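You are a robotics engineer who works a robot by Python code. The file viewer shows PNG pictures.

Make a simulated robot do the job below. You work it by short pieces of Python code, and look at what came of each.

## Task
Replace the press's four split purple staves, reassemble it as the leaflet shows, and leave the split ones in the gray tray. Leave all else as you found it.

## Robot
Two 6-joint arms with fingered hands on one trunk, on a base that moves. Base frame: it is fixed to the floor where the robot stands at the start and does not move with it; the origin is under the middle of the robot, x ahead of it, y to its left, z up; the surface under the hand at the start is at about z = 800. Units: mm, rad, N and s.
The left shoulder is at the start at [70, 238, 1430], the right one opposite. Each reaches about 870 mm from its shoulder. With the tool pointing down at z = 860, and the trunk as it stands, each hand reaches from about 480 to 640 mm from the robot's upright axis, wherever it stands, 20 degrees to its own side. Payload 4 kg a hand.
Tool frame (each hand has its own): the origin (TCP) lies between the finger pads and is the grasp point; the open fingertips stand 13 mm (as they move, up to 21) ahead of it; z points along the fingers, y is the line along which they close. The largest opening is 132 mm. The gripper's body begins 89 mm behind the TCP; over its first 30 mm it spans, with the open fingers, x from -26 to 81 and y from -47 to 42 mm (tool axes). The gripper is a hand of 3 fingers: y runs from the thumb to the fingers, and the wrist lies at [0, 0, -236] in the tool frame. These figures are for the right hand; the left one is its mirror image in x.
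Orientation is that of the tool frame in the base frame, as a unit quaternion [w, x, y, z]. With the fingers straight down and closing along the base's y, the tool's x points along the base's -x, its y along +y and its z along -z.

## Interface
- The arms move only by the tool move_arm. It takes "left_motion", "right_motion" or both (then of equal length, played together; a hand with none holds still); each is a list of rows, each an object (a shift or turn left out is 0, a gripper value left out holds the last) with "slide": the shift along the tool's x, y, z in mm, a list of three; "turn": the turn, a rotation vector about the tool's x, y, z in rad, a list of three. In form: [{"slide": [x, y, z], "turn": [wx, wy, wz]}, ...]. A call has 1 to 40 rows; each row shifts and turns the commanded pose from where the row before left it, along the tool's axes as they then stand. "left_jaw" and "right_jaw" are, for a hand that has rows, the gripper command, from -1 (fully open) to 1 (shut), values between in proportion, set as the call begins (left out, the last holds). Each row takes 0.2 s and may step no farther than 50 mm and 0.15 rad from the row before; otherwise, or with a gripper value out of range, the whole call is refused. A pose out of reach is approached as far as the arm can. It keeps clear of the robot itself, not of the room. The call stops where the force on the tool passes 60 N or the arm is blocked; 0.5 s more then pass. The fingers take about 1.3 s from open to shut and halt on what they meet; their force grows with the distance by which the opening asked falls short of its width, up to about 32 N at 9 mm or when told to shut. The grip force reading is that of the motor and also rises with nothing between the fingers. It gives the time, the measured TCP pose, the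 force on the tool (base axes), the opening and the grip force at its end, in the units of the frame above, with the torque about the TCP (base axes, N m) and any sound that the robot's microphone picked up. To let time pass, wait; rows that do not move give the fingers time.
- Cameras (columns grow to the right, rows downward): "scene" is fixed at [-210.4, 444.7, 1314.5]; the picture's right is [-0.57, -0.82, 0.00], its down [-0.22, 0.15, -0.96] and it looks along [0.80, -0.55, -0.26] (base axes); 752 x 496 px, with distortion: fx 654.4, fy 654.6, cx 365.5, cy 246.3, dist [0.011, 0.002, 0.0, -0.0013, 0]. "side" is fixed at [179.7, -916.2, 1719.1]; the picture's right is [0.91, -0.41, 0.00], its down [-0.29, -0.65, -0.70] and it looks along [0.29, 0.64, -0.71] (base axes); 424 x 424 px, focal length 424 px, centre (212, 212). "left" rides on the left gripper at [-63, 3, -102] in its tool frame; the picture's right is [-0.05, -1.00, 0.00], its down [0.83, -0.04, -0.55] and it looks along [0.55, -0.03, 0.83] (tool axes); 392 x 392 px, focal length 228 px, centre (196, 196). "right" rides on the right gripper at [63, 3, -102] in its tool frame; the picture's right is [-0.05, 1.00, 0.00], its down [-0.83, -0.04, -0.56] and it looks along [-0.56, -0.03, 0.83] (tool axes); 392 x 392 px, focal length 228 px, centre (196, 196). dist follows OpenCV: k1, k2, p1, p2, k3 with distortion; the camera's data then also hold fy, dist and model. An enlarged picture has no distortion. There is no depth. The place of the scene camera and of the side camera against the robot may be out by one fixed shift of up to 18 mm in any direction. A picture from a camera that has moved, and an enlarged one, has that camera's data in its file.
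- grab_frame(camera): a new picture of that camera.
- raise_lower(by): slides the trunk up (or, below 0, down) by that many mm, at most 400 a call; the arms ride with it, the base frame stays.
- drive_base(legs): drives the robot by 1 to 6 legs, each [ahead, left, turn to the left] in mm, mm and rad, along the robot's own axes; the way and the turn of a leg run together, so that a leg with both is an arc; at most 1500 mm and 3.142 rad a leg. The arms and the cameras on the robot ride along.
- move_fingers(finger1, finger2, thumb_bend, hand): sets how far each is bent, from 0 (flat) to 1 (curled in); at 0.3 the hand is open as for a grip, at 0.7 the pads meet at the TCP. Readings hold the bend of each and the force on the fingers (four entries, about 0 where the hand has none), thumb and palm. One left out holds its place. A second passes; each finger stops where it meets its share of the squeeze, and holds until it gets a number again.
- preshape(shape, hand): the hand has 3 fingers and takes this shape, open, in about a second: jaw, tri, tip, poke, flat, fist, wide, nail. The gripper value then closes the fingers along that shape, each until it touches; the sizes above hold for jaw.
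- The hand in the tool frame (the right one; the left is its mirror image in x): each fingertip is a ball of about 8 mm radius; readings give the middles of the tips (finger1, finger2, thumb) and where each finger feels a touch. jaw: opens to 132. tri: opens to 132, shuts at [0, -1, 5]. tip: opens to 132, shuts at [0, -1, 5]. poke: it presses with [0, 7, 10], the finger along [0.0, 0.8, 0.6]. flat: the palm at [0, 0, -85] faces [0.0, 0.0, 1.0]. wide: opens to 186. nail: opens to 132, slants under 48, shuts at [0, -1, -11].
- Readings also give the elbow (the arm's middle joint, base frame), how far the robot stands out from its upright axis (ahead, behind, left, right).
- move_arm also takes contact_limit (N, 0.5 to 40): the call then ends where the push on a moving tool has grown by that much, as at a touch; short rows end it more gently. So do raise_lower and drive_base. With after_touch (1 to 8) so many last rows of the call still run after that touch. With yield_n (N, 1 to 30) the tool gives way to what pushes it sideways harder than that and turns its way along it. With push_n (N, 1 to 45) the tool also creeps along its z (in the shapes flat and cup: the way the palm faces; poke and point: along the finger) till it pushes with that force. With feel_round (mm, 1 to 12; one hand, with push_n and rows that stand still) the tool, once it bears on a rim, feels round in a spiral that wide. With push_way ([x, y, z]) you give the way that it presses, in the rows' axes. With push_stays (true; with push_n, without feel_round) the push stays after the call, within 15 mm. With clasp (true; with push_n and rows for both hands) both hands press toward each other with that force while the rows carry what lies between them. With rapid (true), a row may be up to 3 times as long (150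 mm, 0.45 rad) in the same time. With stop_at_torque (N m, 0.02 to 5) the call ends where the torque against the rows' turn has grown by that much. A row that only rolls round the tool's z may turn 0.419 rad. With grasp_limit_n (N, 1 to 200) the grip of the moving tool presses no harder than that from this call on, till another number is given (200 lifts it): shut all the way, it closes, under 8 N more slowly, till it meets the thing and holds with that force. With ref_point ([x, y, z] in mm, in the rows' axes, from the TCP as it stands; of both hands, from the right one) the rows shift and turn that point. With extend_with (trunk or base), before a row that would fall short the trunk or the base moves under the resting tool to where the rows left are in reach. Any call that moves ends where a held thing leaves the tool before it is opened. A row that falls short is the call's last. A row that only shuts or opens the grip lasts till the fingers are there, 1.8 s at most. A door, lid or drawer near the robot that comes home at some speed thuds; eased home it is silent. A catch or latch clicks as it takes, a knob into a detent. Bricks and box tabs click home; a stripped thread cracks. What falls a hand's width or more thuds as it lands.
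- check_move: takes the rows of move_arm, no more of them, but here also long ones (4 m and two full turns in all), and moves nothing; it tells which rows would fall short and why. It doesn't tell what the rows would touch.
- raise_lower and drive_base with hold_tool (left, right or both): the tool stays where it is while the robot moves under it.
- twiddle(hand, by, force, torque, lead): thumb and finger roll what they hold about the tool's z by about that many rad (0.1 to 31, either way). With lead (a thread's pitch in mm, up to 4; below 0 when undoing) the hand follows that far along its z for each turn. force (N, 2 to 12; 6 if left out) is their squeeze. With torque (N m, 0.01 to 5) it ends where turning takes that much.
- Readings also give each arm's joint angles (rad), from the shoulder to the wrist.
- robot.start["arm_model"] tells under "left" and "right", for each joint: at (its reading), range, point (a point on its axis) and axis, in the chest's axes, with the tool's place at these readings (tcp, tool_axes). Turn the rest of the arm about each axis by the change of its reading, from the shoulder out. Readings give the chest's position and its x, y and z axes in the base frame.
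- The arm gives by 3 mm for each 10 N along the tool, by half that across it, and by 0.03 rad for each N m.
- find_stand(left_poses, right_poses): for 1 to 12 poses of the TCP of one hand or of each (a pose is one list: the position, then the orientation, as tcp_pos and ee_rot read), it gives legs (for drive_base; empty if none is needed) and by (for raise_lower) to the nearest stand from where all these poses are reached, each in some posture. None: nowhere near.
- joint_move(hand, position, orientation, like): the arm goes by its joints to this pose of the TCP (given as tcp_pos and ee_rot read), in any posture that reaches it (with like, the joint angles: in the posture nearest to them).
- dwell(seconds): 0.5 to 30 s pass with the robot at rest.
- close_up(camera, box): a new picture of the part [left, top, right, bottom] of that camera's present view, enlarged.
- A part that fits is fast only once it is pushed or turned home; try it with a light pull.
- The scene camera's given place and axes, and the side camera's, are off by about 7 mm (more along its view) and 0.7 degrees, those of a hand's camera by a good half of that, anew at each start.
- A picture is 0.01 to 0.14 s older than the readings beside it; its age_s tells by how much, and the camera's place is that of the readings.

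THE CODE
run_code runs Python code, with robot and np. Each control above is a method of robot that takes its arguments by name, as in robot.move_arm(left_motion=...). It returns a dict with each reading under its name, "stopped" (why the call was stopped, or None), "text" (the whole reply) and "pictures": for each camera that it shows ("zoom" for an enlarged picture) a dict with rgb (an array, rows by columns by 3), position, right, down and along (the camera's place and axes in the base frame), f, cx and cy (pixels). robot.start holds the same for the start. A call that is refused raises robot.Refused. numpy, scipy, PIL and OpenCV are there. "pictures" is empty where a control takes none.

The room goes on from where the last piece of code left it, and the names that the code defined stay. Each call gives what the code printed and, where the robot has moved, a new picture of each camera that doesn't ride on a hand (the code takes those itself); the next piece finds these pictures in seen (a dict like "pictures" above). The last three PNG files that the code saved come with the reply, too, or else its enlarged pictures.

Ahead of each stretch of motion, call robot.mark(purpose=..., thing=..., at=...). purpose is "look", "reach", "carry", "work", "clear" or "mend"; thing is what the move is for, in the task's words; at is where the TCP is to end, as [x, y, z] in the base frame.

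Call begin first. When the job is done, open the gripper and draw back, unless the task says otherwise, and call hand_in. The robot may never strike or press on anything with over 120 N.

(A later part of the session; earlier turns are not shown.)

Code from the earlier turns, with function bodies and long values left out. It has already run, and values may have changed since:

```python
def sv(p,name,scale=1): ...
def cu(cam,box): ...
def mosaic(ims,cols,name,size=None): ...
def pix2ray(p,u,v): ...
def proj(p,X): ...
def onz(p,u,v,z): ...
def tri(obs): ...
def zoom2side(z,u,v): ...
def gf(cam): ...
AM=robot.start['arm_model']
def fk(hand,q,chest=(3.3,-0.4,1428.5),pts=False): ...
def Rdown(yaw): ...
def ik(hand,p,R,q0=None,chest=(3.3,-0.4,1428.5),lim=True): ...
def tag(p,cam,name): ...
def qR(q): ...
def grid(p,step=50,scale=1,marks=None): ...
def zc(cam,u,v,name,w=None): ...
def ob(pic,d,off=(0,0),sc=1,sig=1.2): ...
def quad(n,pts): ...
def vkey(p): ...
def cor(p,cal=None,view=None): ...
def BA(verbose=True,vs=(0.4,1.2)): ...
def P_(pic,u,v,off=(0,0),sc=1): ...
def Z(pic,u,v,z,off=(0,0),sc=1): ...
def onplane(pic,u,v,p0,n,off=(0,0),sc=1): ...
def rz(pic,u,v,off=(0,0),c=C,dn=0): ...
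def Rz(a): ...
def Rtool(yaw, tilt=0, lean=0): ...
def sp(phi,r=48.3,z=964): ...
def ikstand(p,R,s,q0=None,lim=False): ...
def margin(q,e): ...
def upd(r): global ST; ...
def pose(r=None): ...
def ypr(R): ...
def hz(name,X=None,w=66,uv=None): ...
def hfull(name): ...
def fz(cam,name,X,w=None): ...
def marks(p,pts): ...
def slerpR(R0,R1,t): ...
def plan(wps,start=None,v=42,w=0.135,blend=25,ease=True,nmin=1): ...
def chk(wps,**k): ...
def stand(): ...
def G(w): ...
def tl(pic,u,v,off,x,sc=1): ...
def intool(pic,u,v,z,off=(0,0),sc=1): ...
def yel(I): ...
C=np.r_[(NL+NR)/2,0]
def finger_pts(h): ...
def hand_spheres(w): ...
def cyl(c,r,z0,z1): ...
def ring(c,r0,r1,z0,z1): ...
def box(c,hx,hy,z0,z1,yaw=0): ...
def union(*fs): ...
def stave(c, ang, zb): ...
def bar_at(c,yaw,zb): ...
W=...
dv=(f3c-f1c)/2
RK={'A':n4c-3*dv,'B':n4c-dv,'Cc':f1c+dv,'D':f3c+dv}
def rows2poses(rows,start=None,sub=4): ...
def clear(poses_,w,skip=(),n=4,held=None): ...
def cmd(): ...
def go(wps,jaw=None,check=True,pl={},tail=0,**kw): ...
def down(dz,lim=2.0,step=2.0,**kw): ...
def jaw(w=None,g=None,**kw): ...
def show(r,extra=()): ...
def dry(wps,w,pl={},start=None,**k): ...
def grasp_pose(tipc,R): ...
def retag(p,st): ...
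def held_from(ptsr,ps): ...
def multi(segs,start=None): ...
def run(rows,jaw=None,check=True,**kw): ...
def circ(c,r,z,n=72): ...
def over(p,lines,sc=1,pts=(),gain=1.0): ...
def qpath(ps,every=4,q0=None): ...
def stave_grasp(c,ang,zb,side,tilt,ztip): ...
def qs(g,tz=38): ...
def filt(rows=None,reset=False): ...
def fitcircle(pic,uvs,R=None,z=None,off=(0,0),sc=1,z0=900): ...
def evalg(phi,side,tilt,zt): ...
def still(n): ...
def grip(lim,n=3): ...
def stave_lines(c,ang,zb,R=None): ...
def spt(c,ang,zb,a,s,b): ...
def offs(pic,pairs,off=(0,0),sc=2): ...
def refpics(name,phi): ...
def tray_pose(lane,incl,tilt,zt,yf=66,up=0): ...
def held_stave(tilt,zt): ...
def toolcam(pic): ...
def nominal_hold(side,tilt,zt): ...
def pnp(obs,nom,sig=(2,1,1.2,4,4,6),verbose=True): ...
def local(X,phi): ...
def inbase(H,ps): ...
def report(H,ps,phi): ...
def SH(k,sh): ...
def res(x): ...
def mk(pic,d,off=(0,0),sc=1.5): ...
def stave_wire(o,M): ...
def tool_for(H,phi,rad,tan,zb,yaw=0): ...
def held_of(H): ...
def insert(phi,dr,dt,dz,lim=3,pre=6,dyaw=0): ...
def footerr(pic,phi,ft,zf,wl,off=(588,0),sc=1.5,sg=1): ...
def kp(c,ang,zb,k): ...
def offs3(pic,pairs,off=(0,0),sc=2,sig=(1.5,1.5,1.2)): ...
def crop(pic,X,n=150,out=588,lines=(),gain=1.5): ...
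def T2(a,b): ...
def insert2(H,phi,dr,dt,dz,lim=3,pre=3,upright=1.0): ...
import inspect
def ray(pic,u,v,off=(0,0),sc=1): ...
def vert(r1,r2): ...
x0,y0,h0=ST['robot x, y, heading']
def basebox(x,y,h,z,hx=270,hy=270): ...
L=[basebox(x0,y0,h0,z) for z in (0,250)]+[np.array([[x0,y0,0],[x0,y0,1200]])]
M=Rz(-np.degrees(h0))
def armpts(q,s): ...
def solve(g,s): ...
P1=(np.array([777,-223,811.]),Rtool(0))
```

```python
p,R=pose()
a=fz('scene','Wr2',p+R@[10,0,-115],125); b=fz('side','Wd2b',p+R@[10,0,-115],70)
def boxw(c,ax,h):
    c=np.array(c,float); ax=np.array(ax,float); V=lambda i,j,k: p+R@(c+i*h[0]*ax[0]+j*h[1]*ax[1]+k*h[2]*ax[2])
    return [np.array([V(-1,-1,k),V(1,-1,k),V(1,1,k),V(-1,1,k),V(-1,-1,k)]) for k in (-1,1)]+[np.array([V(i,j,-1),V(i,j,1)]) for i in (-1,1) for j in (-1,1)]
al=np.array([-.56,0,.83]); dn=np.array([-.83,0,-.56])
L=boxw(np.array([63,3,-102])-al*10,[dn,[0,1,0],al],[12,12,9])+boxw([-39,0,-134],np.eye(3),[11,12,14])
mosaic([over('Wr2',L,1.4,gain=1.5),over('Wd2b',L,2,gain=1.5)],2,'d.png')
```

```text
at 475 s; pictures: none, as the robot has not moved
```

View /workdir/runs/start0/d.png

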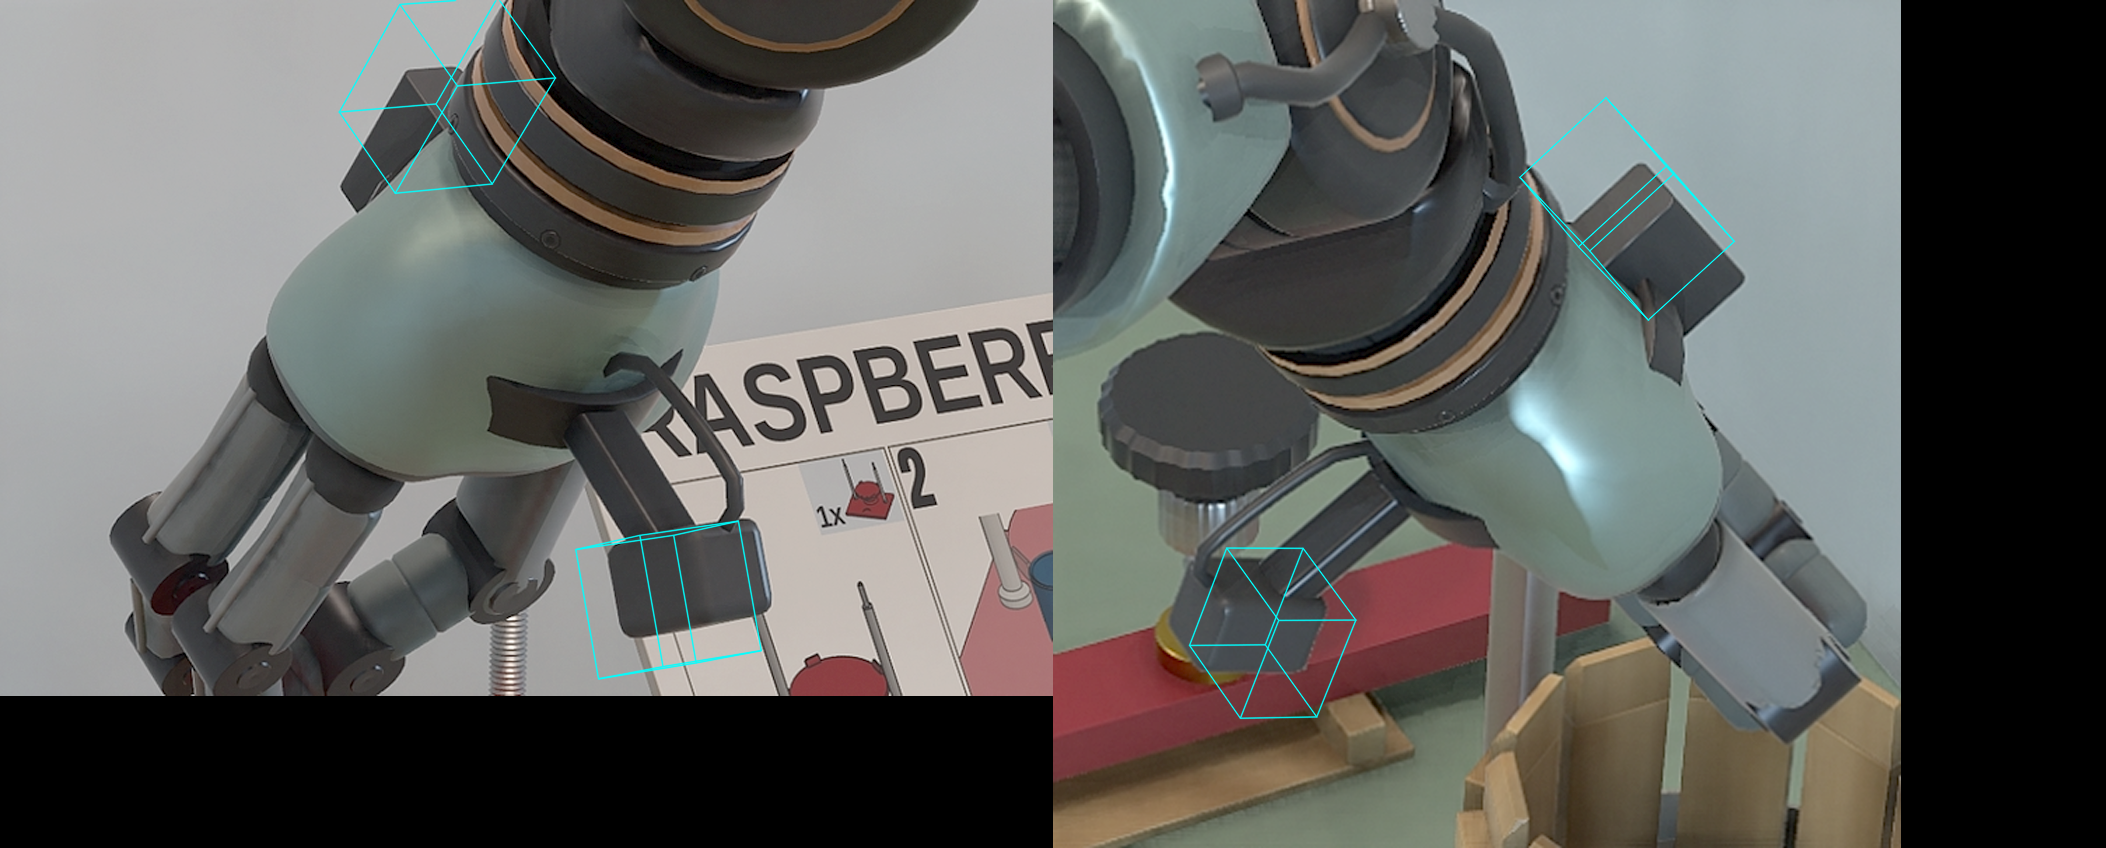

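```python
_hs0=hand_spheres
def hand_spheres(w):
    nm,S_=_hs0(w); keep=[i for i,n in enumerate(nm) if n not in('cam','box','wrist')]
    ex=[('cam',69,3,-110,15),('cam',55,3,-116,9),('cam',42,3,-122,9),('box',-35,0,-121,12),('box',-35,0,-134,12),('wrist',0,0,-150,35),('wrist',0,0,-180,35),('wrist',0,0,-205,35)]
    return [nm[i] for i in keep]+[e[0] for e in ex],np.vstack([S_[keep],np.array([e[1:] for e in ex],float)])
W['wall']=lambda X:832-X[:,0]
# leaflet: board as a slab, plus its foot plate and the prop behind it
tl_=onplane('Wr2',588,490,[0,-338,0],[0,1,0],sc=1.4); print('a point of the board edge',tl_)
print('board top corner',onplane('Wr',530,448,[0,-338,0],[0,1,0],sc=1.4), Z('Ls',820,0,1040,sc=2))
def armS(q,s):
    P=armpts(q,s); d=P[4]-P[5]; d/=np.linalg.norm(d); z=P[6]-P[5]; z/=np.linalg.norm(z); a=np.cross(d,z); a/=np.linalg.norm(a)+1e-9
    S_=[np.r_[P[5]+a*t,38] for t in (-18,0,18)]+[np.r_[P[5]+a*t+38*.5*(np.cos(k)*z+np.sin(k)*np.cross(a,z)),19] for t in (-33,33) for k in np.arange(0,6.28,.52)]
    S_+=[np.r_[P[5]+d*t,40 if t<115 else 36] for t in np.arange(50,220,15)]+[np.r_[P[4]+(P[3]-P[4])*t,55] for t in (0,.5,1)]
    return np.array(S_)
def armclear(q,s,n=3):
    S_=armS(q,s); return sorted((round(float((f(S_[:,:3])-S_[:,3]).min()),1),k) for k,f in W.items())[:n]
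def qp(ps,s,every=4,q0=None):
    q=np.array(ST['right_joint angles'] if q0 is None else q0); out=[]
    for p_,R_ in ps[::every]:
        q,e=ikstand(p_,R_,s,q0=q); out.append(np.r_[p_,q,e,armclear(q,s)[0][0]])
    return np.array(out)
LT=np.array([742,-210,805.9]); LA=-21.
def pickpose(b,off,yaw,z=811.5):
    m=LT+Rz(LA)@[90-b,0,0]; R=Rtool(yaw); t=m-R[:,1]*off; t[2]=z; return t,R
for b,off,yaw in [(50,25,-6),(50,20,0),(50,20,5),(47,30,-12),(52,15,8)]:
    g=pickpose(b,off,yaw); sk=np.radians(yaw-LA); w=2*(off+(12.4+8+3)/np.cos(sk)+12*np.tan(sk)-8)
    print(b,off,yaw,g[0].round(),'w',round(w),clear([(g[0]+[0,0,z],g[1]) for z in np.arange(0,200,8)],w,skip=('table',)))
g=pickpose(50,20,0)
for s in [(140,-100,25,38),(130,-100,25,38),(120,-110,25,38),(140,-130,25,38),(120,-100,25,10),(140,-100,25,10),(150,-80,20,38)]:
    q,e=solve(g,s); P=armpts(q,s); d=P[5]-P[4]
    print(s,q.round(2),round(e,1),'az,el',np.degrees(np.arctan2(d[1],d[0])).round(),np.degrees(np.arcsin(d[2]/np.linalg.norm(d))).round(),armclear(q,s,4))
```

```text
a point of the board edge [ 710.86 -338.   1040.  ]
board top corner [ 703.56 -338.   1075.99] [ 741.12 -315.43 1040.  ]
50 25 -6 [ 777. -249.  812.] w 89 [(8.5, 'wall', 'box', 0), (14.9, 'leaflet', 'th', 0), (16.0, 'pan', 'cam', 0), (21.0, 's306', 'cam', 0)]
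50 20 0 [ 779. -244.  812.] w 83 [(5.7, 'wall', 'box', 0), (18.1, 'pan', 'cam', 0), (20.0, 'leaflet', 'th', 0), (24.0, 's306', 'cam', 0)]
50 20 5 [ 781. -244.  812.] w 88 [(4.0, 'wall', 'box', 0), (19.9, 'leaflet', 'th', 0), (22.5, 'pan', 'cam', 0), (29.9, 's306', 'cam', 0)]
47 30 -12 [ 776. -255.  812.] w 95 [(9.6, 'leaflet', 'th', 0), (9.9, 'wall', 'box', 0), (15.5, 'pan', 'cam', 0), (20.1, 's306', 'cam', 0)]
52 15 8 [ 780. -238.  812.] w 81 [(5.8, 'wall', 'box', 0), (20.2, 'pan', 'f1', 0), (26.7, 'leaflet', 'th', 0), (27.2, 'redbase', 'f1', 0)]
(140, -100, 25, 38) [ 0.62  0.26  0.    0.38  0.25 -1.03 -1.42] 0.0 az,el 9.0 -31.0 [(9.9, 'wall'), (32.9, 'postR'), (34.9, 'leaflet'), (76.5, 's342')]
(130, -100, 25, 38) [ 0.73  0.26  0.    0.19  0.24 -0.94 -1.46] 4.0 az,el 7.0 -36.0 [(15.1, 'wall'), (34.5, 'leaflet'), (40.9, 'postR'), (75.8, 's342')]
(120, -110, 25, 38) [ 0.74  0.25  0.    0.19  0.23 -0.94 -1.44] 11.1 az,el 8.0 -35.0 [(22.1, 'wall'), (33.7, 'leaflet'), (39.2, 'postR'), (73.3, 's342')]
(140, -130, 25, 38) [ 0.71  0.22  0.    0.24  0.2  -0.97 -1.39] 0.0 az,el 10.0 -34.0 [(8.9, 'wall'), (34.3, 'leaflet'), (39.4, 'postR'), (75.9, 's342')]
(120, -100, 25, 10) [ 0.64  0.28  0.    0.45  0.25 -1.12 -1.42] 0.0 az,el 9.0 -26.0 [(9.7, 'wall'), (23.2, 'postR'), (34.9, 'leaflet'), (76.4, 's342')]
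(140, -100, 25, 10) [ 0.49  0.29  0.    0.7   0.27 -1.22 -1.37] 0.0 az,el 12.0 -20.0 [(8.2, 'wall'), (12.7, 'postR'), (29.6, 'leaflet'), (75.5, 's342')]
(150, -80, 20, 38) [ 0.74  0.21  0.    0.19  0.19 -0.95 -1.47] 1.6 az,el 6.0 -36.0 [(13.1, 'wall'), (34.7, 'leaflet'), (41.5, 'postR'), (77.0, 's342')]
at 475 s; pictures: none, as the robot has not moved
```

```python
print(RK, dv)
S0=(-14,101,25,38); S1=(152,-100,25,38)
slots={}
for i in range(-1,5):
    slots['F%d'%i]=np.array(RK['A'][:2])+np.array(dv[:2])*50*i if np.linalg.norm(dv)<2 else np.array(RK['A'][:2])+np.array(dv[:2])*i
print(slots)
for nm,c in [('A',(351.5,-38.9)),('B',(355.5,-138.8)),('F4',(359.5,-238.7)),('R0',(411.6,-36.5)),('D',(417.6,-186.3)),('R4',(419.6,-236.3))]:
  for s in [S0,(-14,101,25,-100),(-14,101,25,-200),S1]:
    g=(np.r_[c,860.],Rtool(182.3,88))
    sol=[]
    for q0 in ([-.3,.3,0,1.0,0,1.0,0],[-.6,.3,0,1.8,-2.5,-1.0,2.],[-.6,.3,0,1.8,2.5,-1.0,-2.]):
        q,e=ikstand(g[0],g[1],s,q0=q0,lim=True); sol.append((q.round(2).tolist(),round(e,1)))
    print(nm,s,sol)
```

```text
{'A': array([351.47, -38.92, 824.29]), 'B': array([ 355.5 , -138.76,  824.15]), 'Cc': array([413.58, -86.49, 824.29]), 'D': array([ 417.62, -186.34,  824.15])} [  2.02 -49.92  -0.07]
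{'F-1': array([349.45,  11.  ]), 'F0': array([351.47, -38.92]), 'F1': array([353.48, -88.84]), 'F2': array([ 355.5 , -138.76]), 'F3': array([ 357.52, -188.69]), 'F4': array([ 359.54, -238.61])}
A (-14, 101, 25, 38) [([-0.47, -0.09, 0.0, 0.88, 0.39, 1.18, 1.34], np.float64(0.0)), ([-0.77, -0.11, 0.0, 1.86, -1.44, -0.32, 3.0], np.float64(171.6)), ([-0.95, -0.28, 0.0, 1.82, 2.86, -0.38, -1.45], np.float64(195.6))]
A (-14, 101, 25, -100) [([-0.89, -0.15, 0.0, 1.71, 0.4, 0.79, 1.19], np.float64(0.0)), ([-0.96, -0.2, 0.0, 2.19, -1.51, -0.26, 3.0], np.float64(121.7)), ([-1.13, -0.4, 0.0, 2.11, 2.86, -0.4, -1.49], np.float64(117.2))]
A (-14, 101, 25, -200) [([-1.11, -0.26, 0.0, 2.12, 0.31, 0.58, 1.2], np.float64(0.0)), ([-1.09, -0.29, 0.0, 2.42, -1.55, -0.16, 3.0], np.float64(88.8)), ([-1.15, -0.4, 0.0, 2.28, 2.86, -0.34, -1.47], np.float64(72.7))]
A (152, -100, 25, 38) [([-0.22, -0.4, 0.0, 0.13, 0.24, 1.7, 1.22], np.float64(42.8)), ([-0.22, -0.4, 0.0, 0.13, 0.24, 1.7, 1.22], np.float64(42.8)), ([-0.77, -0.4, 0.0, 1.1, 2.86, -1.11, -1.74], np.float64(133.5))]
B (-14, 101, 25, 38) [([-0.52, 0.08, 0.0, 0.86, 0.47, 1.2, 1.48], np.float64(0.0)), ([-0.82, 0.09, 0.0, 1.89, -1.27, -0.45, 3.0], np.float64(187.0)), ([-0.07, 0.33, 0.0, 0.03, 2.86, -1.51, -1.18], np.float64(205.9))]
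B (-14, 101, 25, -100) [([-0.96, 0.14, 0.0, 1.69, 0.68, 0.88, 1.21], np.float64(0.0)), ([-1.01, 0.05, 0.0, 2.23, -1.34, -0.5, 3.0], np.float64(141.8)), ([-1.15, -0.4, 0.0, 2.23, 2.86, -0.23, -1.46], np.float64(185.3))]
B (-14, 101, 25, -200) [([-1.15, 0.21, 0.0, 2.06, 0.89, 0.81, 0.99], np.float64(13.0)), ([-1.14, 0.02, 0.0, 2.46, -1.38, -0.5, 3.0], np.float64(112.1)), ([-1.15, -0.4, 0.0, 2.42, 2.86, -0.11, -1.45], np.float64(151.1))]
B (152, -100, 25, 38) [([-0.3, -0.33, 0.0, 0.19, 0.3, 1.74, 1.31], np.float64(4.8)), ([-0.99, -0.4, 0.0, 1.91, -1.63, -0.05, 3.0], np.float64(228.7)), ([-0.99, -0.4, 0.0, 1.4, 2.86, -0.95, -1.64], np.float64(138.3))]
F4 (-14, 101, 25, 38) [([-0.49, 0.24, 0.0, 0.66, 0.51, 1.3, 1.68], np.float64(0.0)), ([-0.85, 0.28, 0.0, 1.87, -1.12, -0.58, 3.0], np.float64(215.6)), ([-0.11, 0.48, 0.0, 0.03, 2.86, -1.45, -1.0], np.float64(205.4))]
F4 (-14, 101, 25, -100) [([-1.03, 0.41, 0.0, 1.58, 0.88, 1.03, 1.33], np.float64(0.0)), ([-1.03, 0.26, 0.0, 2.22, -1.22, -0.73, 3.0], np.float64(182.0)), ([-1.15, -0.4, 0.0, 2.36, 2.86, -0.02, -1.45], np.float64(268.4))]
F4 (-14, 101, 25, -200) [([-1.15, 0.51, 0.0, 1.84, 1.06, 1.08, 1.14], np.float64(41.3)), ([-1.15, 0.24, 0.0, 2.46, -1.29, -0.81, 3.0], np.float64(161.9)), ([-1.15, 0.51, 0.0, 1.84, 1.06, 1.08, 1.14], np.float64(41.3))]
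F4 (152, -100, 25, 38) [([-0.52, -0.19, 0.0, 0.52, 0.3, 1.59, 1.42], np.float64(0.0)), ([-1.06, -0.28, 0.0, 1.98, -1.52, -0.17, 3.0], np.float64(225.8)), ([-1.15, -0.4, 0.0, 1.63, 2.86, -0.8, -1.56], np.float64(173.6))]
R0 (-14, 101, 25, 38) [([-0.37, -0.04, 0.0, 0.88, 0.44, 1.08, 1.33], np.float64(0.0)), ([-0.65, -0.05, 0.0, 1.78, -1.4, -0.35, 3.0], np.float64(156.1)), ([-0.58, 0.14, 0.0, 1.5, 2.86, -0.27, -1.09], np.float64(192.7))]
R0 (-14, 101, 25, -100) [([-0.76, -0.08, 0.0, 1.71, 0.56, 0.69, 1.07], np.float64(0.0)), ([-0.81, -0.11, 0.0, 2.11, -1.47, -0.33, 3.0], np.float64(101.0)), ([-1.02, -0.4, 0.0, 2.16, 2.86, -0.24, -1.5], np.float64(131.1))]
R0 (-14, 101, 25, -200) [([-0.94, -0.13, 0.0, 2.12, 0.68, 0.48, 0.88], np.float64(0.0)), ([-0.93, -0.17, 0.0, 2.33, -1.51, -0.28, 3.0], np.float64(62.8)), ([-1.08, -0.4, 0.0, 2.35, 2.86, -0.18, -1.48], np.float64(79.8))]
R0 (152, -100, 25, 38) [([-0.12, -0.4, 0.0, 0.13, 0.3, 1.63, 1.19], np.float64(23.8)), ([-0.12, -0.4, 0.0, 0.13, 0.3, 1.63, 1.19], np.float64(23.8)), ([-0.74, -0.4, 0.0, 1.24, 2.86, -0.93, -1.7], np.float64(132.8))]
D (-14, 101, 25, 38) [([-0.43, 0.2, 0.0, 0.79, 0.52, 1.14, 1.56], np.float64(0.0)), ([-0.72, 0.26, 0.0, 1.81, -1.13, -0.51, 3.0], np.float64(185.2)), ([0.01, 0.44, 0.0, 0.03, 2.86, -1.37, -1.03], np.float64(191.9))]
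D (-14, 101, 25, -100) [([-0.89, 0.36, 0.0, 1.65, 0.92, 0.87, 1.18], np.float64(0.0)), ([-0.89, 0.26, 0.0, 2.15, -1.2, -0.66, 3.0], np.float64(144.1)), ([-0.89, 0.36, 0.0, 1.65, 0.92, 0.87, 1.18], np.float64(0.0))]
D (-14, 101, 25, -200) [([-1.15, 0.61, 0.0, 2.06, 1.31, 0.96, 0.88], np.float64(0.6)), ([-0.99, 0.28, 0.0, 2.39, -1.24, -0.76, 3.0], np.float64(119.1)), ([-1.15, 0.61, 0.0, 2.06, 1.31, 0.96, 0.88], np.float64(0.6))]
D (152, -100, 25, 38) [([-0.48, -0.24, 0.0, 0.67, 0.29, 1.42, 1.32], np.float64(0.0)), ([-0.92, -0.32, 0.0, 1.91, -1.59, -0.16, 3.0], np.float64(202.0)), ([-1.03, -0.4, 0.0, 1.64, 2.86, -0.71, -1.58], np.float64(156.0))]
R4 (-14, 101, 25, 38) [([-0.4, 0.28, 0.0, 0.66, 0.52, 1.2, 1.67], np.float64(0.0)), ([-0.73, 0.35, 0.0, 1.78, -1.05, -0.56, 3.0], np.float64(201.1)), ([-0.01, 0.51, 0.0, 0.03, 2.86, -1.34, -0.95], np.float64(189.7))]
R4 (-14, 101, 25, -100) [([-0.93, 0.48, 0.0, 1.58, 0.98, 0.94, 1.27], np.float64(0.0)), ([-0.89, 0.36, 0.0, 2.14, -1.14, -0.76, 3.0], np.float64(167.6)), ([-0.93, 0.48, 0.0, 1.58, 0.98, 0.94, 1.27], np.float64(0.0))]
R4 (-14, 101, 25, -200) [([-1.15, 0.71, 0.0, 1.93, 1.32, 1.06, 1.02], np.float64(18.1)), ([-1.0, 0.38, 0.0, 2.38, -1.2, -0.89, 3.0], np.float64(148.7)), ([-1.15, 0.71, 0.0, 1.93, 1.32, 1.06, 1.02], np.float64(18.1))]
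R4 (152, -100, 25, 38) [([-0.54, -0.16, 0.0, 0.74, 0.32, 1.39, 1.38], np.float64(0.0)), ([-0.96, -0.23, 0.0, 1.94, -1.5, -0.23, 3.0], np.float64(202.9)), ([-1.12, -0.4, 0.0, 1.75, 2.86, -0.64, -1.54], np.float64(177.3))]
at 475 s; pictures: none, as the robot has not moved
```

```python
res_=[]
u270=Rz(270)
for tilt in (-26,-30,-34,-38,-42,-46,-50):
    for zt in (60,63,66):
        for lean in (-8,-4,0,4,8):
            R=Rtool(0,tilt,lean); ps_=[]
            for dz in (3,10,20,30):
                m=C*[1,1,0]+u270@[51.3,0,879.5+zt+dz] if len(C)==3 else np.r_[C,0]+u270@[51.3,0,879.5+zt+dz]
                ps_.append((m-R@[0,0,4.8],R))
            c1=clear(ps_,11,n=3); c2=clear(ps_[:1],19,n=3)
            res_.append((min(c1[0][0],c2[0][0]),tilt,zt,lean,c1,c2[0]))
res_.sort(key=lambda r:-r[0])
for r in res_[:12]: print(r)
print()
for r in [r for r in res_ if r[3]==0][:10]: print(r)
print(finger_pts(13.5))
```

```text
(0.6, -34, 66, 4, [(0.6, 's198', 'f1', 0), (0.8, 's306', 'f2tip', 0), (1.8, 's234', 'f1tip', 2)], (0.6, 'postR', 'th', 0))
(0.4, -34, 60, 8, [(0.4, 's306', 'f2tip', 1), (1.5, 's198', 'f1', 0), (2.1, 's234', 'f1tip', 3)], (1.6, 's162', 'f1', 0))
(0.4, -34, 63, 8, [(0.4, 's306', 'f2tip', 1), (2.1, 's234', 'f1tip', 2), (2.2, 's198', 'f1', 0)], (1.6, 's162', 'f1', 0))
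(0.4, -34, 66, 8, [(0.4, 's306', 'f2tip', 0), (2.1, 's234', 'f1tip', 2), (2.3, 's198', 'f1', 0)], (1.8, 's162', 'f1', 0))
(0.2, -30, 60, 8, [(0.2, 's306', 'f2tip', 1), (1.7, 's234', 'f1tip', 2), (3.9, 's198', 'f1', 0)], (1.8, 'postR', 'th', 0))
(0.2, -30, 63, 8, [(0.2, 's306', 'f2tip', 1), (1.7, 's234', 'f1tip', 2), (3.9, 's198', 'f1', 0)], (1.8, 'postR', 'th', 0))
(0.2, -30, 66, 8, [(0.2, 's306', 'f2tip', 0), (1.7, 's234', 'f1tip', 2), (4.5, 's198', 'f1', 0)], (1.8, 'postR', 'th', 0))
(0.1, -30, 60, 4, [(0.6, 's306', 'f2tip', 1), (1.4, 's198', 'f1', 0), (1.4, 's234', 'f1tip', 2)], (0.1, 'postR', 'th', 0))
(0.1, -30, 63, 4, [(0.6, 's306', 'f2tip', 1), (1.4, 's234', 'f1tip', 2), (2.1, 's198', 'f1', 0)], (0.1, 'postR', 'th', 0))
(0.1, -30, 66, 4, [(0.6, 's306', 'f2tip', 0), (1.4, 's234', 'f1tip', 2), (3.2, 'postR', 'th', 0)], (0.1, 'postR', 'th', 0))
(0.1, -38, 66, 8, [(0.6, 's306', 'f2tip', 0), (0.7, 's198', 'f1', 0), (1.3, 's162', 'f1', 0)], (0.1, 's162', 'f1', 0))
(-0.0, -26, 60, 8, [(-0.0, 's306', 'f2tip', 1), (1.3, 's234', 'f1tip', 2), (2.8, 'postR', 'th', 0)], (1.2, 'postR', 'th', 0))

(-1.1, -34, 66, 0, [(0.1, 's198', 'f1', 0), (1.2, 's306', 'f2tip', 0), (1.4, 's234', 'f1tip', 2)], (-1.1, 'postR', 'th', 0))
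(-1.6, -30, 60, 0, [(-0.3, 's198', 'f1', 0), (0.9, 's306', 'f2tip', 1), (1.1, 'postR', 'th', 0)], (-1.6, 'postR', 'th', 0))
(-1.6, -30, 63, 0, [(0.9, 's306', 'f2tip', 1), (1.1, 'postR', 'th', 0), (1.1, 's234', 'f1tip', 2)], (-1.6, 'postR', 'th', 0))
(-1.6, -30, 66, 0, [(0.9, 's306', 'f2tip', 0), (1.1, 'postR', 'th', 0), (1.1, 's234', 'f1tip', 2)], (-1.6, 'postR', 'th', 0))
(-1.9, -34, 63, 0, [(-1.9, 's198', 'f1', 0), (1.2, 's306', 'f2tip', 0), (1.4, 's234', 'f1tip', 2)], (-1.2, 's198', 'f1', 0))
(-2.0, -26, 60, 0, [(-0.7, 'postR', 'th', 0), (0.7, 's306', 'f2tip', 1), (0.8, 's234', 'f1tip', 2)], (-2.0, 'postR', 'th', 0))
(-2.0, -26, 63, 0, [(-0.7, 'postR', 'th', 0), (0.7, 's306', 'f2tip', 1), (0.8, 's234', 'f1tip', 2)], (-2.0, 'postR', 'th', 0))
(-2.0, -26, 66, 0, [(-0.7, 'postR', 'th', 0), (0.7, 's306', 'f2tip', 0), (0.8, 's234', 'f1tip', 2)], (-2.0, 'postR', 'th', 0))
(-3.0, -34, 60, 0, [(-3.0, 's198', 'f1', 0), (1.2, 's306', 'f2tip', 1), (1.4, 's234', 'f1tip', 2)], (-2.5, 's198', 'f1', 0))
(-3.2, -38, 66, 0, [(-3.2, 's198', 'f1', 0), (1.6, 's306', 'f2tip', 0), (1.8, 's234', 'f1tip', 2)], (-2.5, 's198', 'f1', 0))
(array([ 30., -88.]), array([ 44.43, -41.17]), array([ 26.87, -12.97]), array([13.5,  5. ]))
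at 475 s; pictures: none, as the robot has not moved
```

```python
np.set_printoptions(precision=2,suppress=True,linewidth=170)
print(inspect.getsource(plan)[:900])
wps=[(np.array([625,-150,1050.]),Rtool(-1,-26)),(np.array([574,-34,1072.]),Rtool(-4,-3))]
rows=dry(wps,20,pl=dict(v=40,w=.12))
ps_=rows2poses(rows,cmd()); print(qp(ps_,S0,4))
print(robot.check_move(right_motion=rows)['text'][:300])
q_=qp(ps_,S0,4)[-1,3:10]
st=(np.array([740,-235,1072.]),Rtool(-4,-3))
w2=[(np.array([768,-246,1000.]),Rtool(-4,-3)),(np.array([775,-247,900.]),Rtool(-4,-3)),(np.array([775,-247,811.]),Rtool(-4,-3))]
r2=dry(w2,88,pl=dict(v=40),start=st,skip=('table',)); print(qp(rows2poses(r2,st),S1,4,q_))
```

```text
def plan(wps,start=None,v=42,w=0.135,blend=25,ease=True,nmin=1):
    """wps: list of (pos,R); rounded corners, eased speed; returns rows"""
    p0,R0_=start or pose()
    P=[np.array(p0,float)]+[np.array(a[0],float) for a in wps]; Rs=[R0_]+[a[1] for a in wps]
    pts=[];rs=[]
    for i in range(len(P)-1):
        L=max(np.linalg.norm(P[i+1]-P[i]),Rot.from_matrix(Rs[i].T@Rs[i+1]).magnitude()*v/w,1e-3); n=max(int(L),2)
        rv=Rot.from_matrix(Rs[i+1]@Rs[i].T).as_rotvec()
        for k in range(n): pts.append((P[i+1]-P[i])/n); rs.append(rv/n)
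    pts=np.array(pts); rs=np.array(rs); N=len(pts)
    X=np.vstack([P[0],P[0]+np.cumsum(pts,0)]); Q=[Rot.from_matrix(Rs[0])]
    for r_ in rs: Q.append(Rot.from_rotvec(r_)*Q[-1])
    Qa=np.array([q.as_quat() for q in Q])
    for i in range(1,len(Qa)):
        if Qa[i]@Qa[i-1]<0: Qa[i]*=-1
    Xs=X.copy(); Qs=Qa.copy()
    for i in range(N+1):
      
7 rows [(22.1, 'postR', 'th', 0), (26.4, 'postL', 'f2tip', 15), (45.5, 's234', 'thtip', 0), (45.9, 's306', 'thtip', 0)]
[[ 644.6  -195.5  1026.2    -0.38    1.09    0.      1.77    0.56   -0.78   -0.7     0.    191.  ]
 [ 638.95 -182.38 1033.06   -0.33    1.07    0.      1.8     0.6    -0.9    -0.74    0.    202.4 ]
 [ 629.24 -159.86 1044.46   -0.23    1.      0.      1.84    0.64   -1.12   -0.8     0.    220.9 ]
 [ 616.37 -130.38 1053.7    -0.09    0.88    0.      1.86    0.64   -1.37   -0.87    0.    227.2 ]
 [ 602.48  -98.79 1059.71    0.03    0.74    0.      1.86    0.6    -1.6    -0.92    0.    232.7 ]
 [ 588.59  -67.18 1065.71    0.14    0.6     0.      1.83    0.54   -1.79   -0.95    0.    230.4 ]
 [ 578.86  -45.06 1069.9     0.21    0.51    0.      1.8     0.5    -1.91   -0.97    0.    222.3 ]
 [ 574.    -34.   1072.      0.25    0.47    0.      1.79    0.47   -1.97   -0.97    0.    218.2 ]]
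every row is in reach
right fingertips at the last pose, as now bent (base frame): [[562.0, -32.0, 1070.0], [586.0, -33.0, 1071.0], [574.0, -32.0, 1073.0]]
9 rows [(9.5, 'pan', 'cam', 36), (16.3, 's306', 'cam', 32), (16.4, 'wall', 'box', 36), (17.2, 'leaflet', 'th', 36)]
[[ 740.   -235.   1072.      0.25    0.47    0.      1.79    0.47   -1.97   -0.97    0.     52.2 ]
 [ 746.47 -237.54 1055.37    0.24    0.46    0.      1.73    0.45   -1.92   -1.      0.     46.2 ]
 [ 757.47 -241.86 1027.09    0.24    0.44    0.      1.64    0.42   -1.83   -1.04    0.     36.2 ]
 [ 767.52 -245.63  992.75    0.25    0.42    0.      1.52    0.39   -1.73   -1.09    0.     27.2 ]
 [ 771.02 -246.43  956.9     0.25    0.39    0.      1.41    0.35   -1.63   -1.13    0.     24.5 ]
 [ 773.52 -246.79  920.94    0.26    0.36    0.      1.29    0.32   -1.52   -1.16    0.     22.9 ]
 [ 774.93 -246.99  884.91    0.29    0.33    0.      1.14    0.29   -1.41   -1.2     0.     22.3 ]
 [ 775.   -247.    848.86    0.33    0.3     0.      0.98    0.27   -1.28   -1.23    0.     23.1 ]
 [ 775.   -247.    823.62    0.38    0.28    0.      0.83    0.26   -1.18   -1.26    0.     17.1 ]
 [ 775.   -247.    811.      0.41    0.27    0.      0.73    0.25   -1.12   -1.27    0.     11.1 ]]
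at 475 s; pictures: scene, side
```

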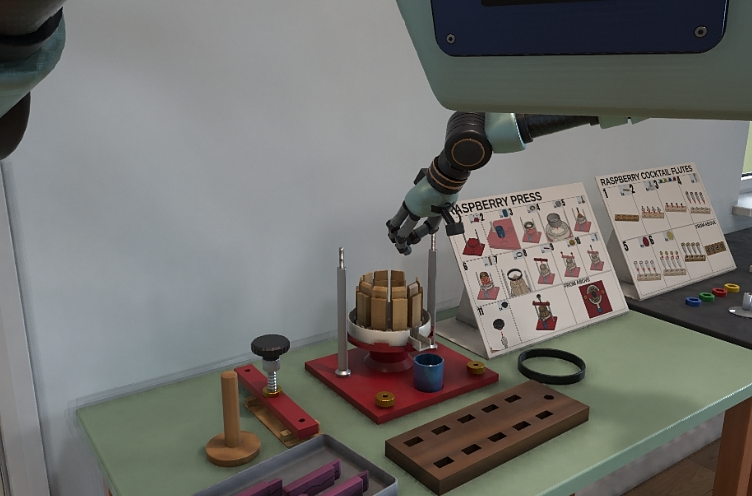

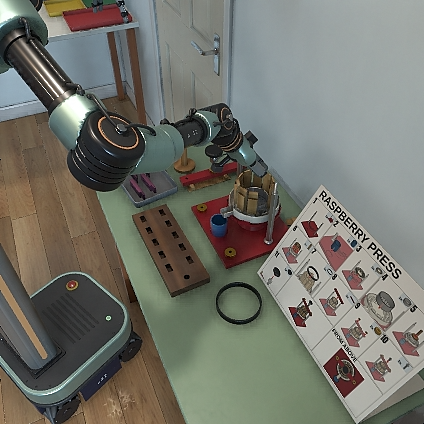

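```python
robot.mark(purpose='mend',thing='fallen new stave',at=[584,-34,1072])
wps=[(np.array([628,-150,1050.]),Rtool(-1,-27)),(np.array([584,-34,1072.]),Rtool(-4,-6))]
go(wps,jaw=G(30),pl=dict(v=40,w=.12))
x0,y0,h0=ST['robot x, y, heading']; d=Rz(-np.degrees(h0))@[141-x0,-102-y0,0]; print(d)
robot.mark(purpose='mend',thing='fallen new stave',at=[739,-237,1072])
r=upd(robot.drive_base(legs=[[float(d[0]),float(d[1]),0.0]])); show(r); filt(reset=True)
print(ST['robot x, y, heading'],ST['chest position'],r['stopped'])
f=hfull('Q1'); 
mosaic([over('Q1',[],2.2,gain=1.4)],1,'a.png')
```

```text
t 477.1 stop: None | pos [ 583.4  -32.6 1072.7] ypr [-4.03 -6.19 -0.22] F [-0.4, 0.3, 0.0] T [-0.02, 0.0, 0.01] w 29.4 gf 0.1
   q [0.225, 0.466, 0.0, 1.829, 0.442, -1.932, -0.963] chest z 1467.0 tips [[11.8, 22.9, 4.5], [-11.2, 23.0, 5.3], [0.3, -24.1, 4.0]] ff [0.1, 0.0, 0.0, 0.0, 0.1, 0.0]
   rows 7 err [-0.6  1.4  0.7]
[  54.38 -249.35    0.  ]
t 479.6 stop: None | pos [ 738.3 -238.8 1072.4] ypr [-4.14 -6.07 -0.22] F [-0.3, -0.8, 0.3] T [-0.01, 0.03, -0.01] w 29.4 gf 0.0
   q [0.227, 0.466, 0.0, 1.827, 0.442, -1.932, -0.965] chest z 1466.4 tips [[11.8, 22.9, 4.5], [-11.2, 23.0, 5.3], [0.3, -24.1, 4.0]] ff [0.0, 0.0, 0.0, 0.0, 0.0, 0.1]
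[144.9, -106.0, 0.438] [146.4, -104.6, 1466.4] None
at 480 s; pictures: scene, side, a.png
```

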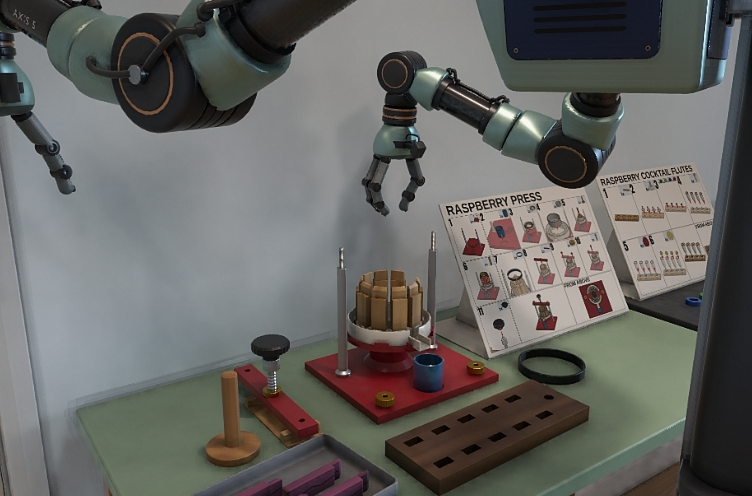

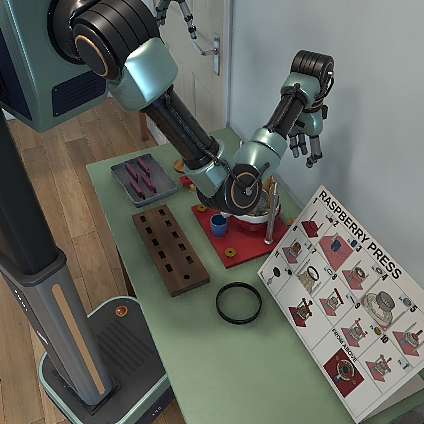

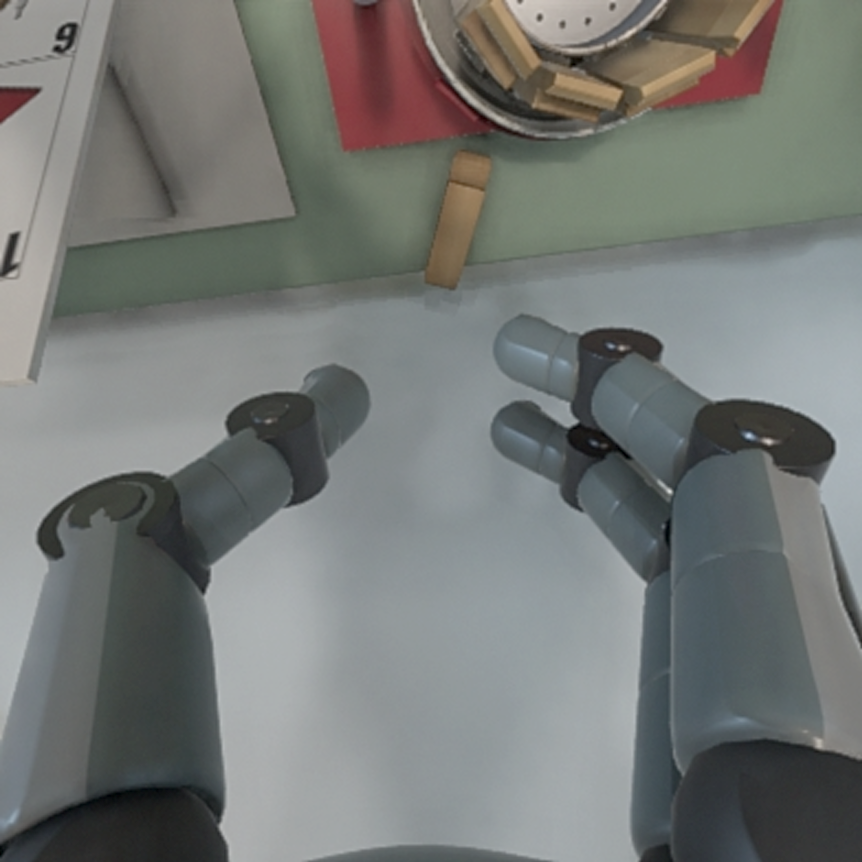

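```python
S1=(144.9,-106,25.1,38)
hz('Q1a',uv=(207,98),w=80)
def lying(tip,ang,z0=800):
    # stave frame: a = outer face (up), s, b = foot->tenon
    b=-Rz(ang)@[1,0,0]; a=np.array([0,0,1.]); M=np.c_[a,np.cross(b,a),b]; o=np.r_[tip[:2],z0+5.9]-90*b; return o,M
mosaic([over('Q1a',stave_wire(*lying(LT,LA)),2.4,gain=1.3),over('Q1a',[],2.4,gain=1.3)],2,'a.png')
for nm,uv,z in [('base corner',(343,151),817.4),('base corner L',(766,95),817.4),('leaf foot',(296,216),803),('table edge',(250,292),800),('table edge',(700,235),800)]:
    print(nm,Z('Q1',*uv,z,sc=2.2))
print('board corner',onplane('Q1',35,382,[0,-338,0],[0,1,0],sc=2.2))
```

```text
base corner [ 726.32 -290.68  817.4 ]
base corner L [727.98 -38.24 817.4 ]
leaf foot [ 764.32 -335.1   803.  ]
table edge [ 815.8  -387.91  800.  ]
table edge [813.7  -50.26 800.  ]
board corner [ 725.55 -338.   1062.01]
at 480 s; pictures: a.png
```

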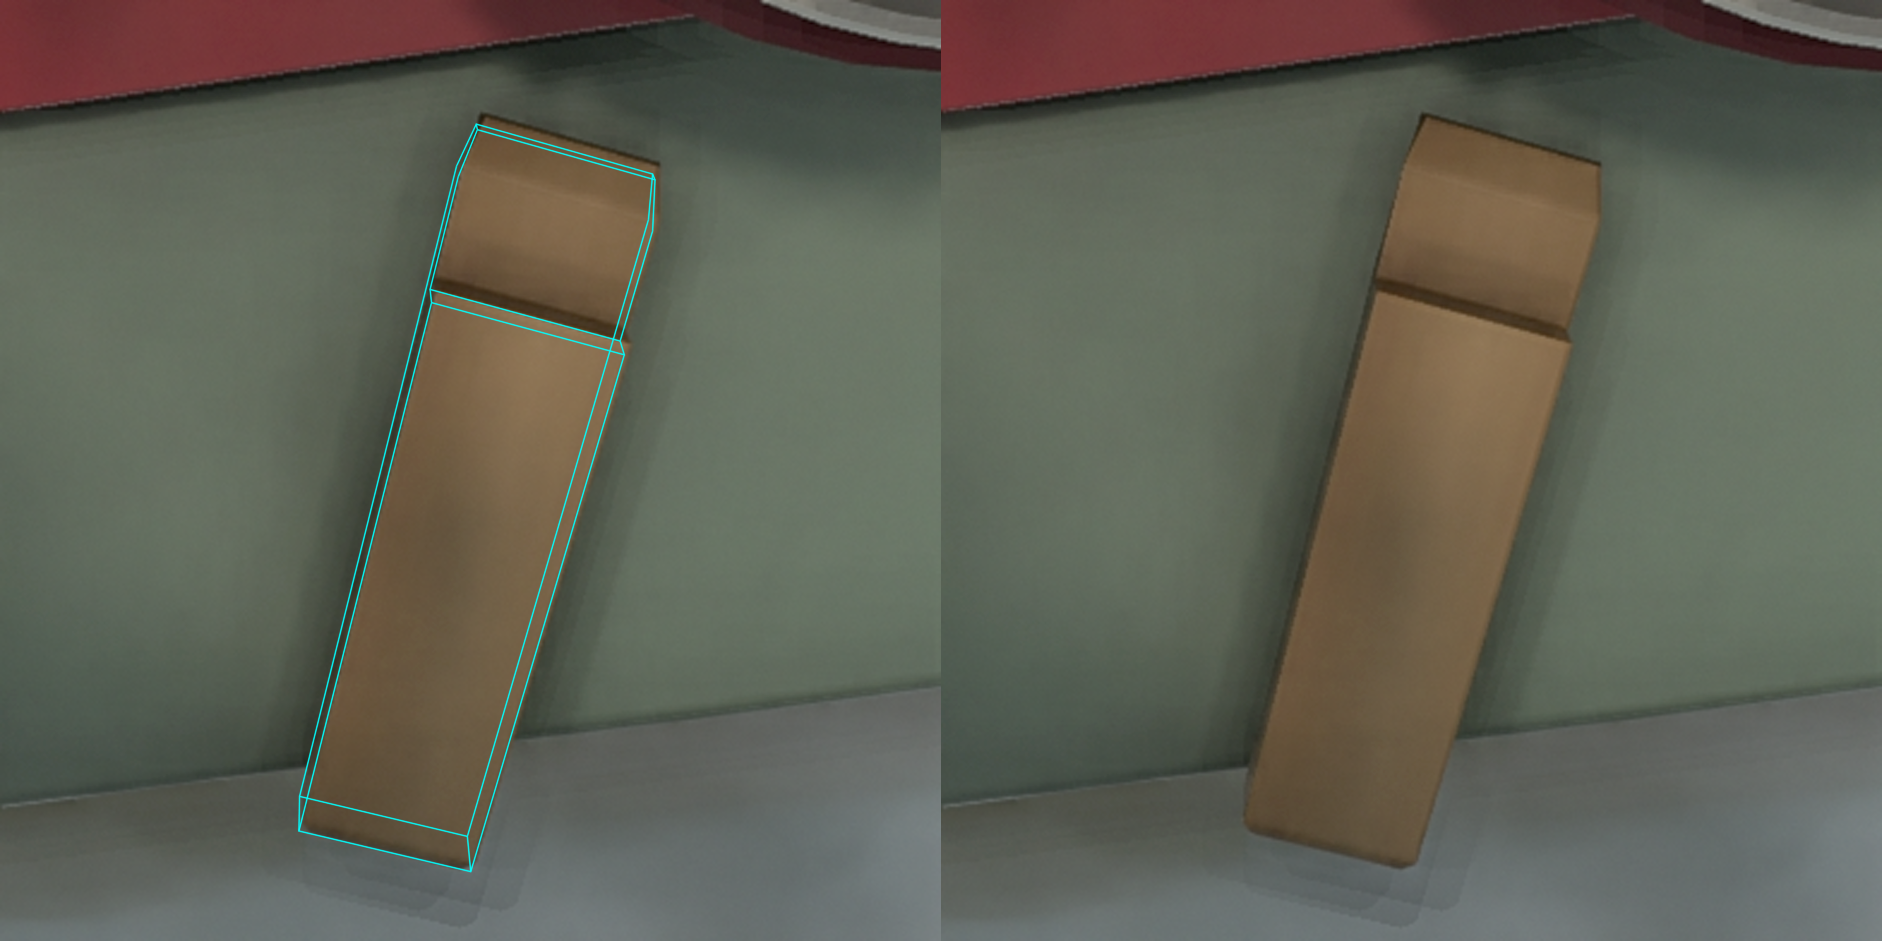

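```python
W['redbase']=box((615,-166),112,126,800,817.5)
LT=np.array([741.2,-209.4,805.9]); LA=-21.
def pickpose(b,off,yaw,z=812.5,tilt=-2):
    m=LT+Rz(LA)@[90-b,0,0]; R=Rtool(yaw,tilt); t=m-R[:,1]*off; t[2]=z; return t,R
g=pickpose(52,19,-3); print(g[0])
wps=[(g[0]+[-8,2,190],Rtool(-3,-3)),(g[0]+[0,0,120],g[1]),(g[0]+[0,0,40],g[1])]
rows=dry(wps+[g],80,pl=dict(v=36),skip=('table',)); print(qp(rows2poses(rows,cmd()),S1,8)[-3:])
robot.mark(purpose='mend',thing='fallen new stave',at=list(map(float,g[0])))
go(wps,jaw=G(80),pl=dict(v=36))
hfull('Q2'); p,R=pose()
fz('scene','Q2s',p+[0,0,110],190); fz('side','Q2d',p+[0,0,140],130)
mosaic([over('Q2',stave_wire(*lying(LT,LA)),2,gain=1.4,pts=[g[0]+g[1]@[x,y,5] for x,y in ((12,48),(-12,48),(0,-48))]),over('Q2d',[],1.85,gain=1.4),over('Q2s',[],1.04,gain=1.4)],3,'a.png')
```

```text
[ 775.68 -241.99  812.5 ]
9 rows [(10.8, 'pan', 'cam', 36), (13.6, 'wall', 'box', 24), (14.8, 's306', 'cam', 36), (22.9, 'leaflet', 'th', 24)]
[[ 772.78 -241.27  957.92    0.3     0.36    0.      1.36    0.33   -1.64   -1.16    0.     20.4 ]
 [ 775.68 -241.99  886.17    0.34    0.31    0.      1.08    0.28   -1.41   -1.22    0.     17.7 ]
 [ 775.68 -241.99  825.08    0.44    0.26    0.      0.74    0.24   -1.17   -1.28    0.     19.3 ]]
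t 481.5 stop: None | pos [ 775.5 -240.9  852.9] ypr [-2.98 -2.17 -0.17] F [1.1, -0.7, -0.2] T [-0.01, -0.01, 0.02] w 80.0 gf 0.1
   q [0.377, 0.283, 0.0, 0.942, 0.258, -1.302, -1.253] chest z 1466.7 tips [[12.3, 48.8, 5.9], [-12.2, 48.5, 5.5], [-0.5, -48.9, 3.8]] ff [0.1, 0.0, 0.1, 0.0, 0.1, 0.0]
   rows 8 err [-0.18  1.09  0.4 ]
at 481 s; pictures: scene, side
```

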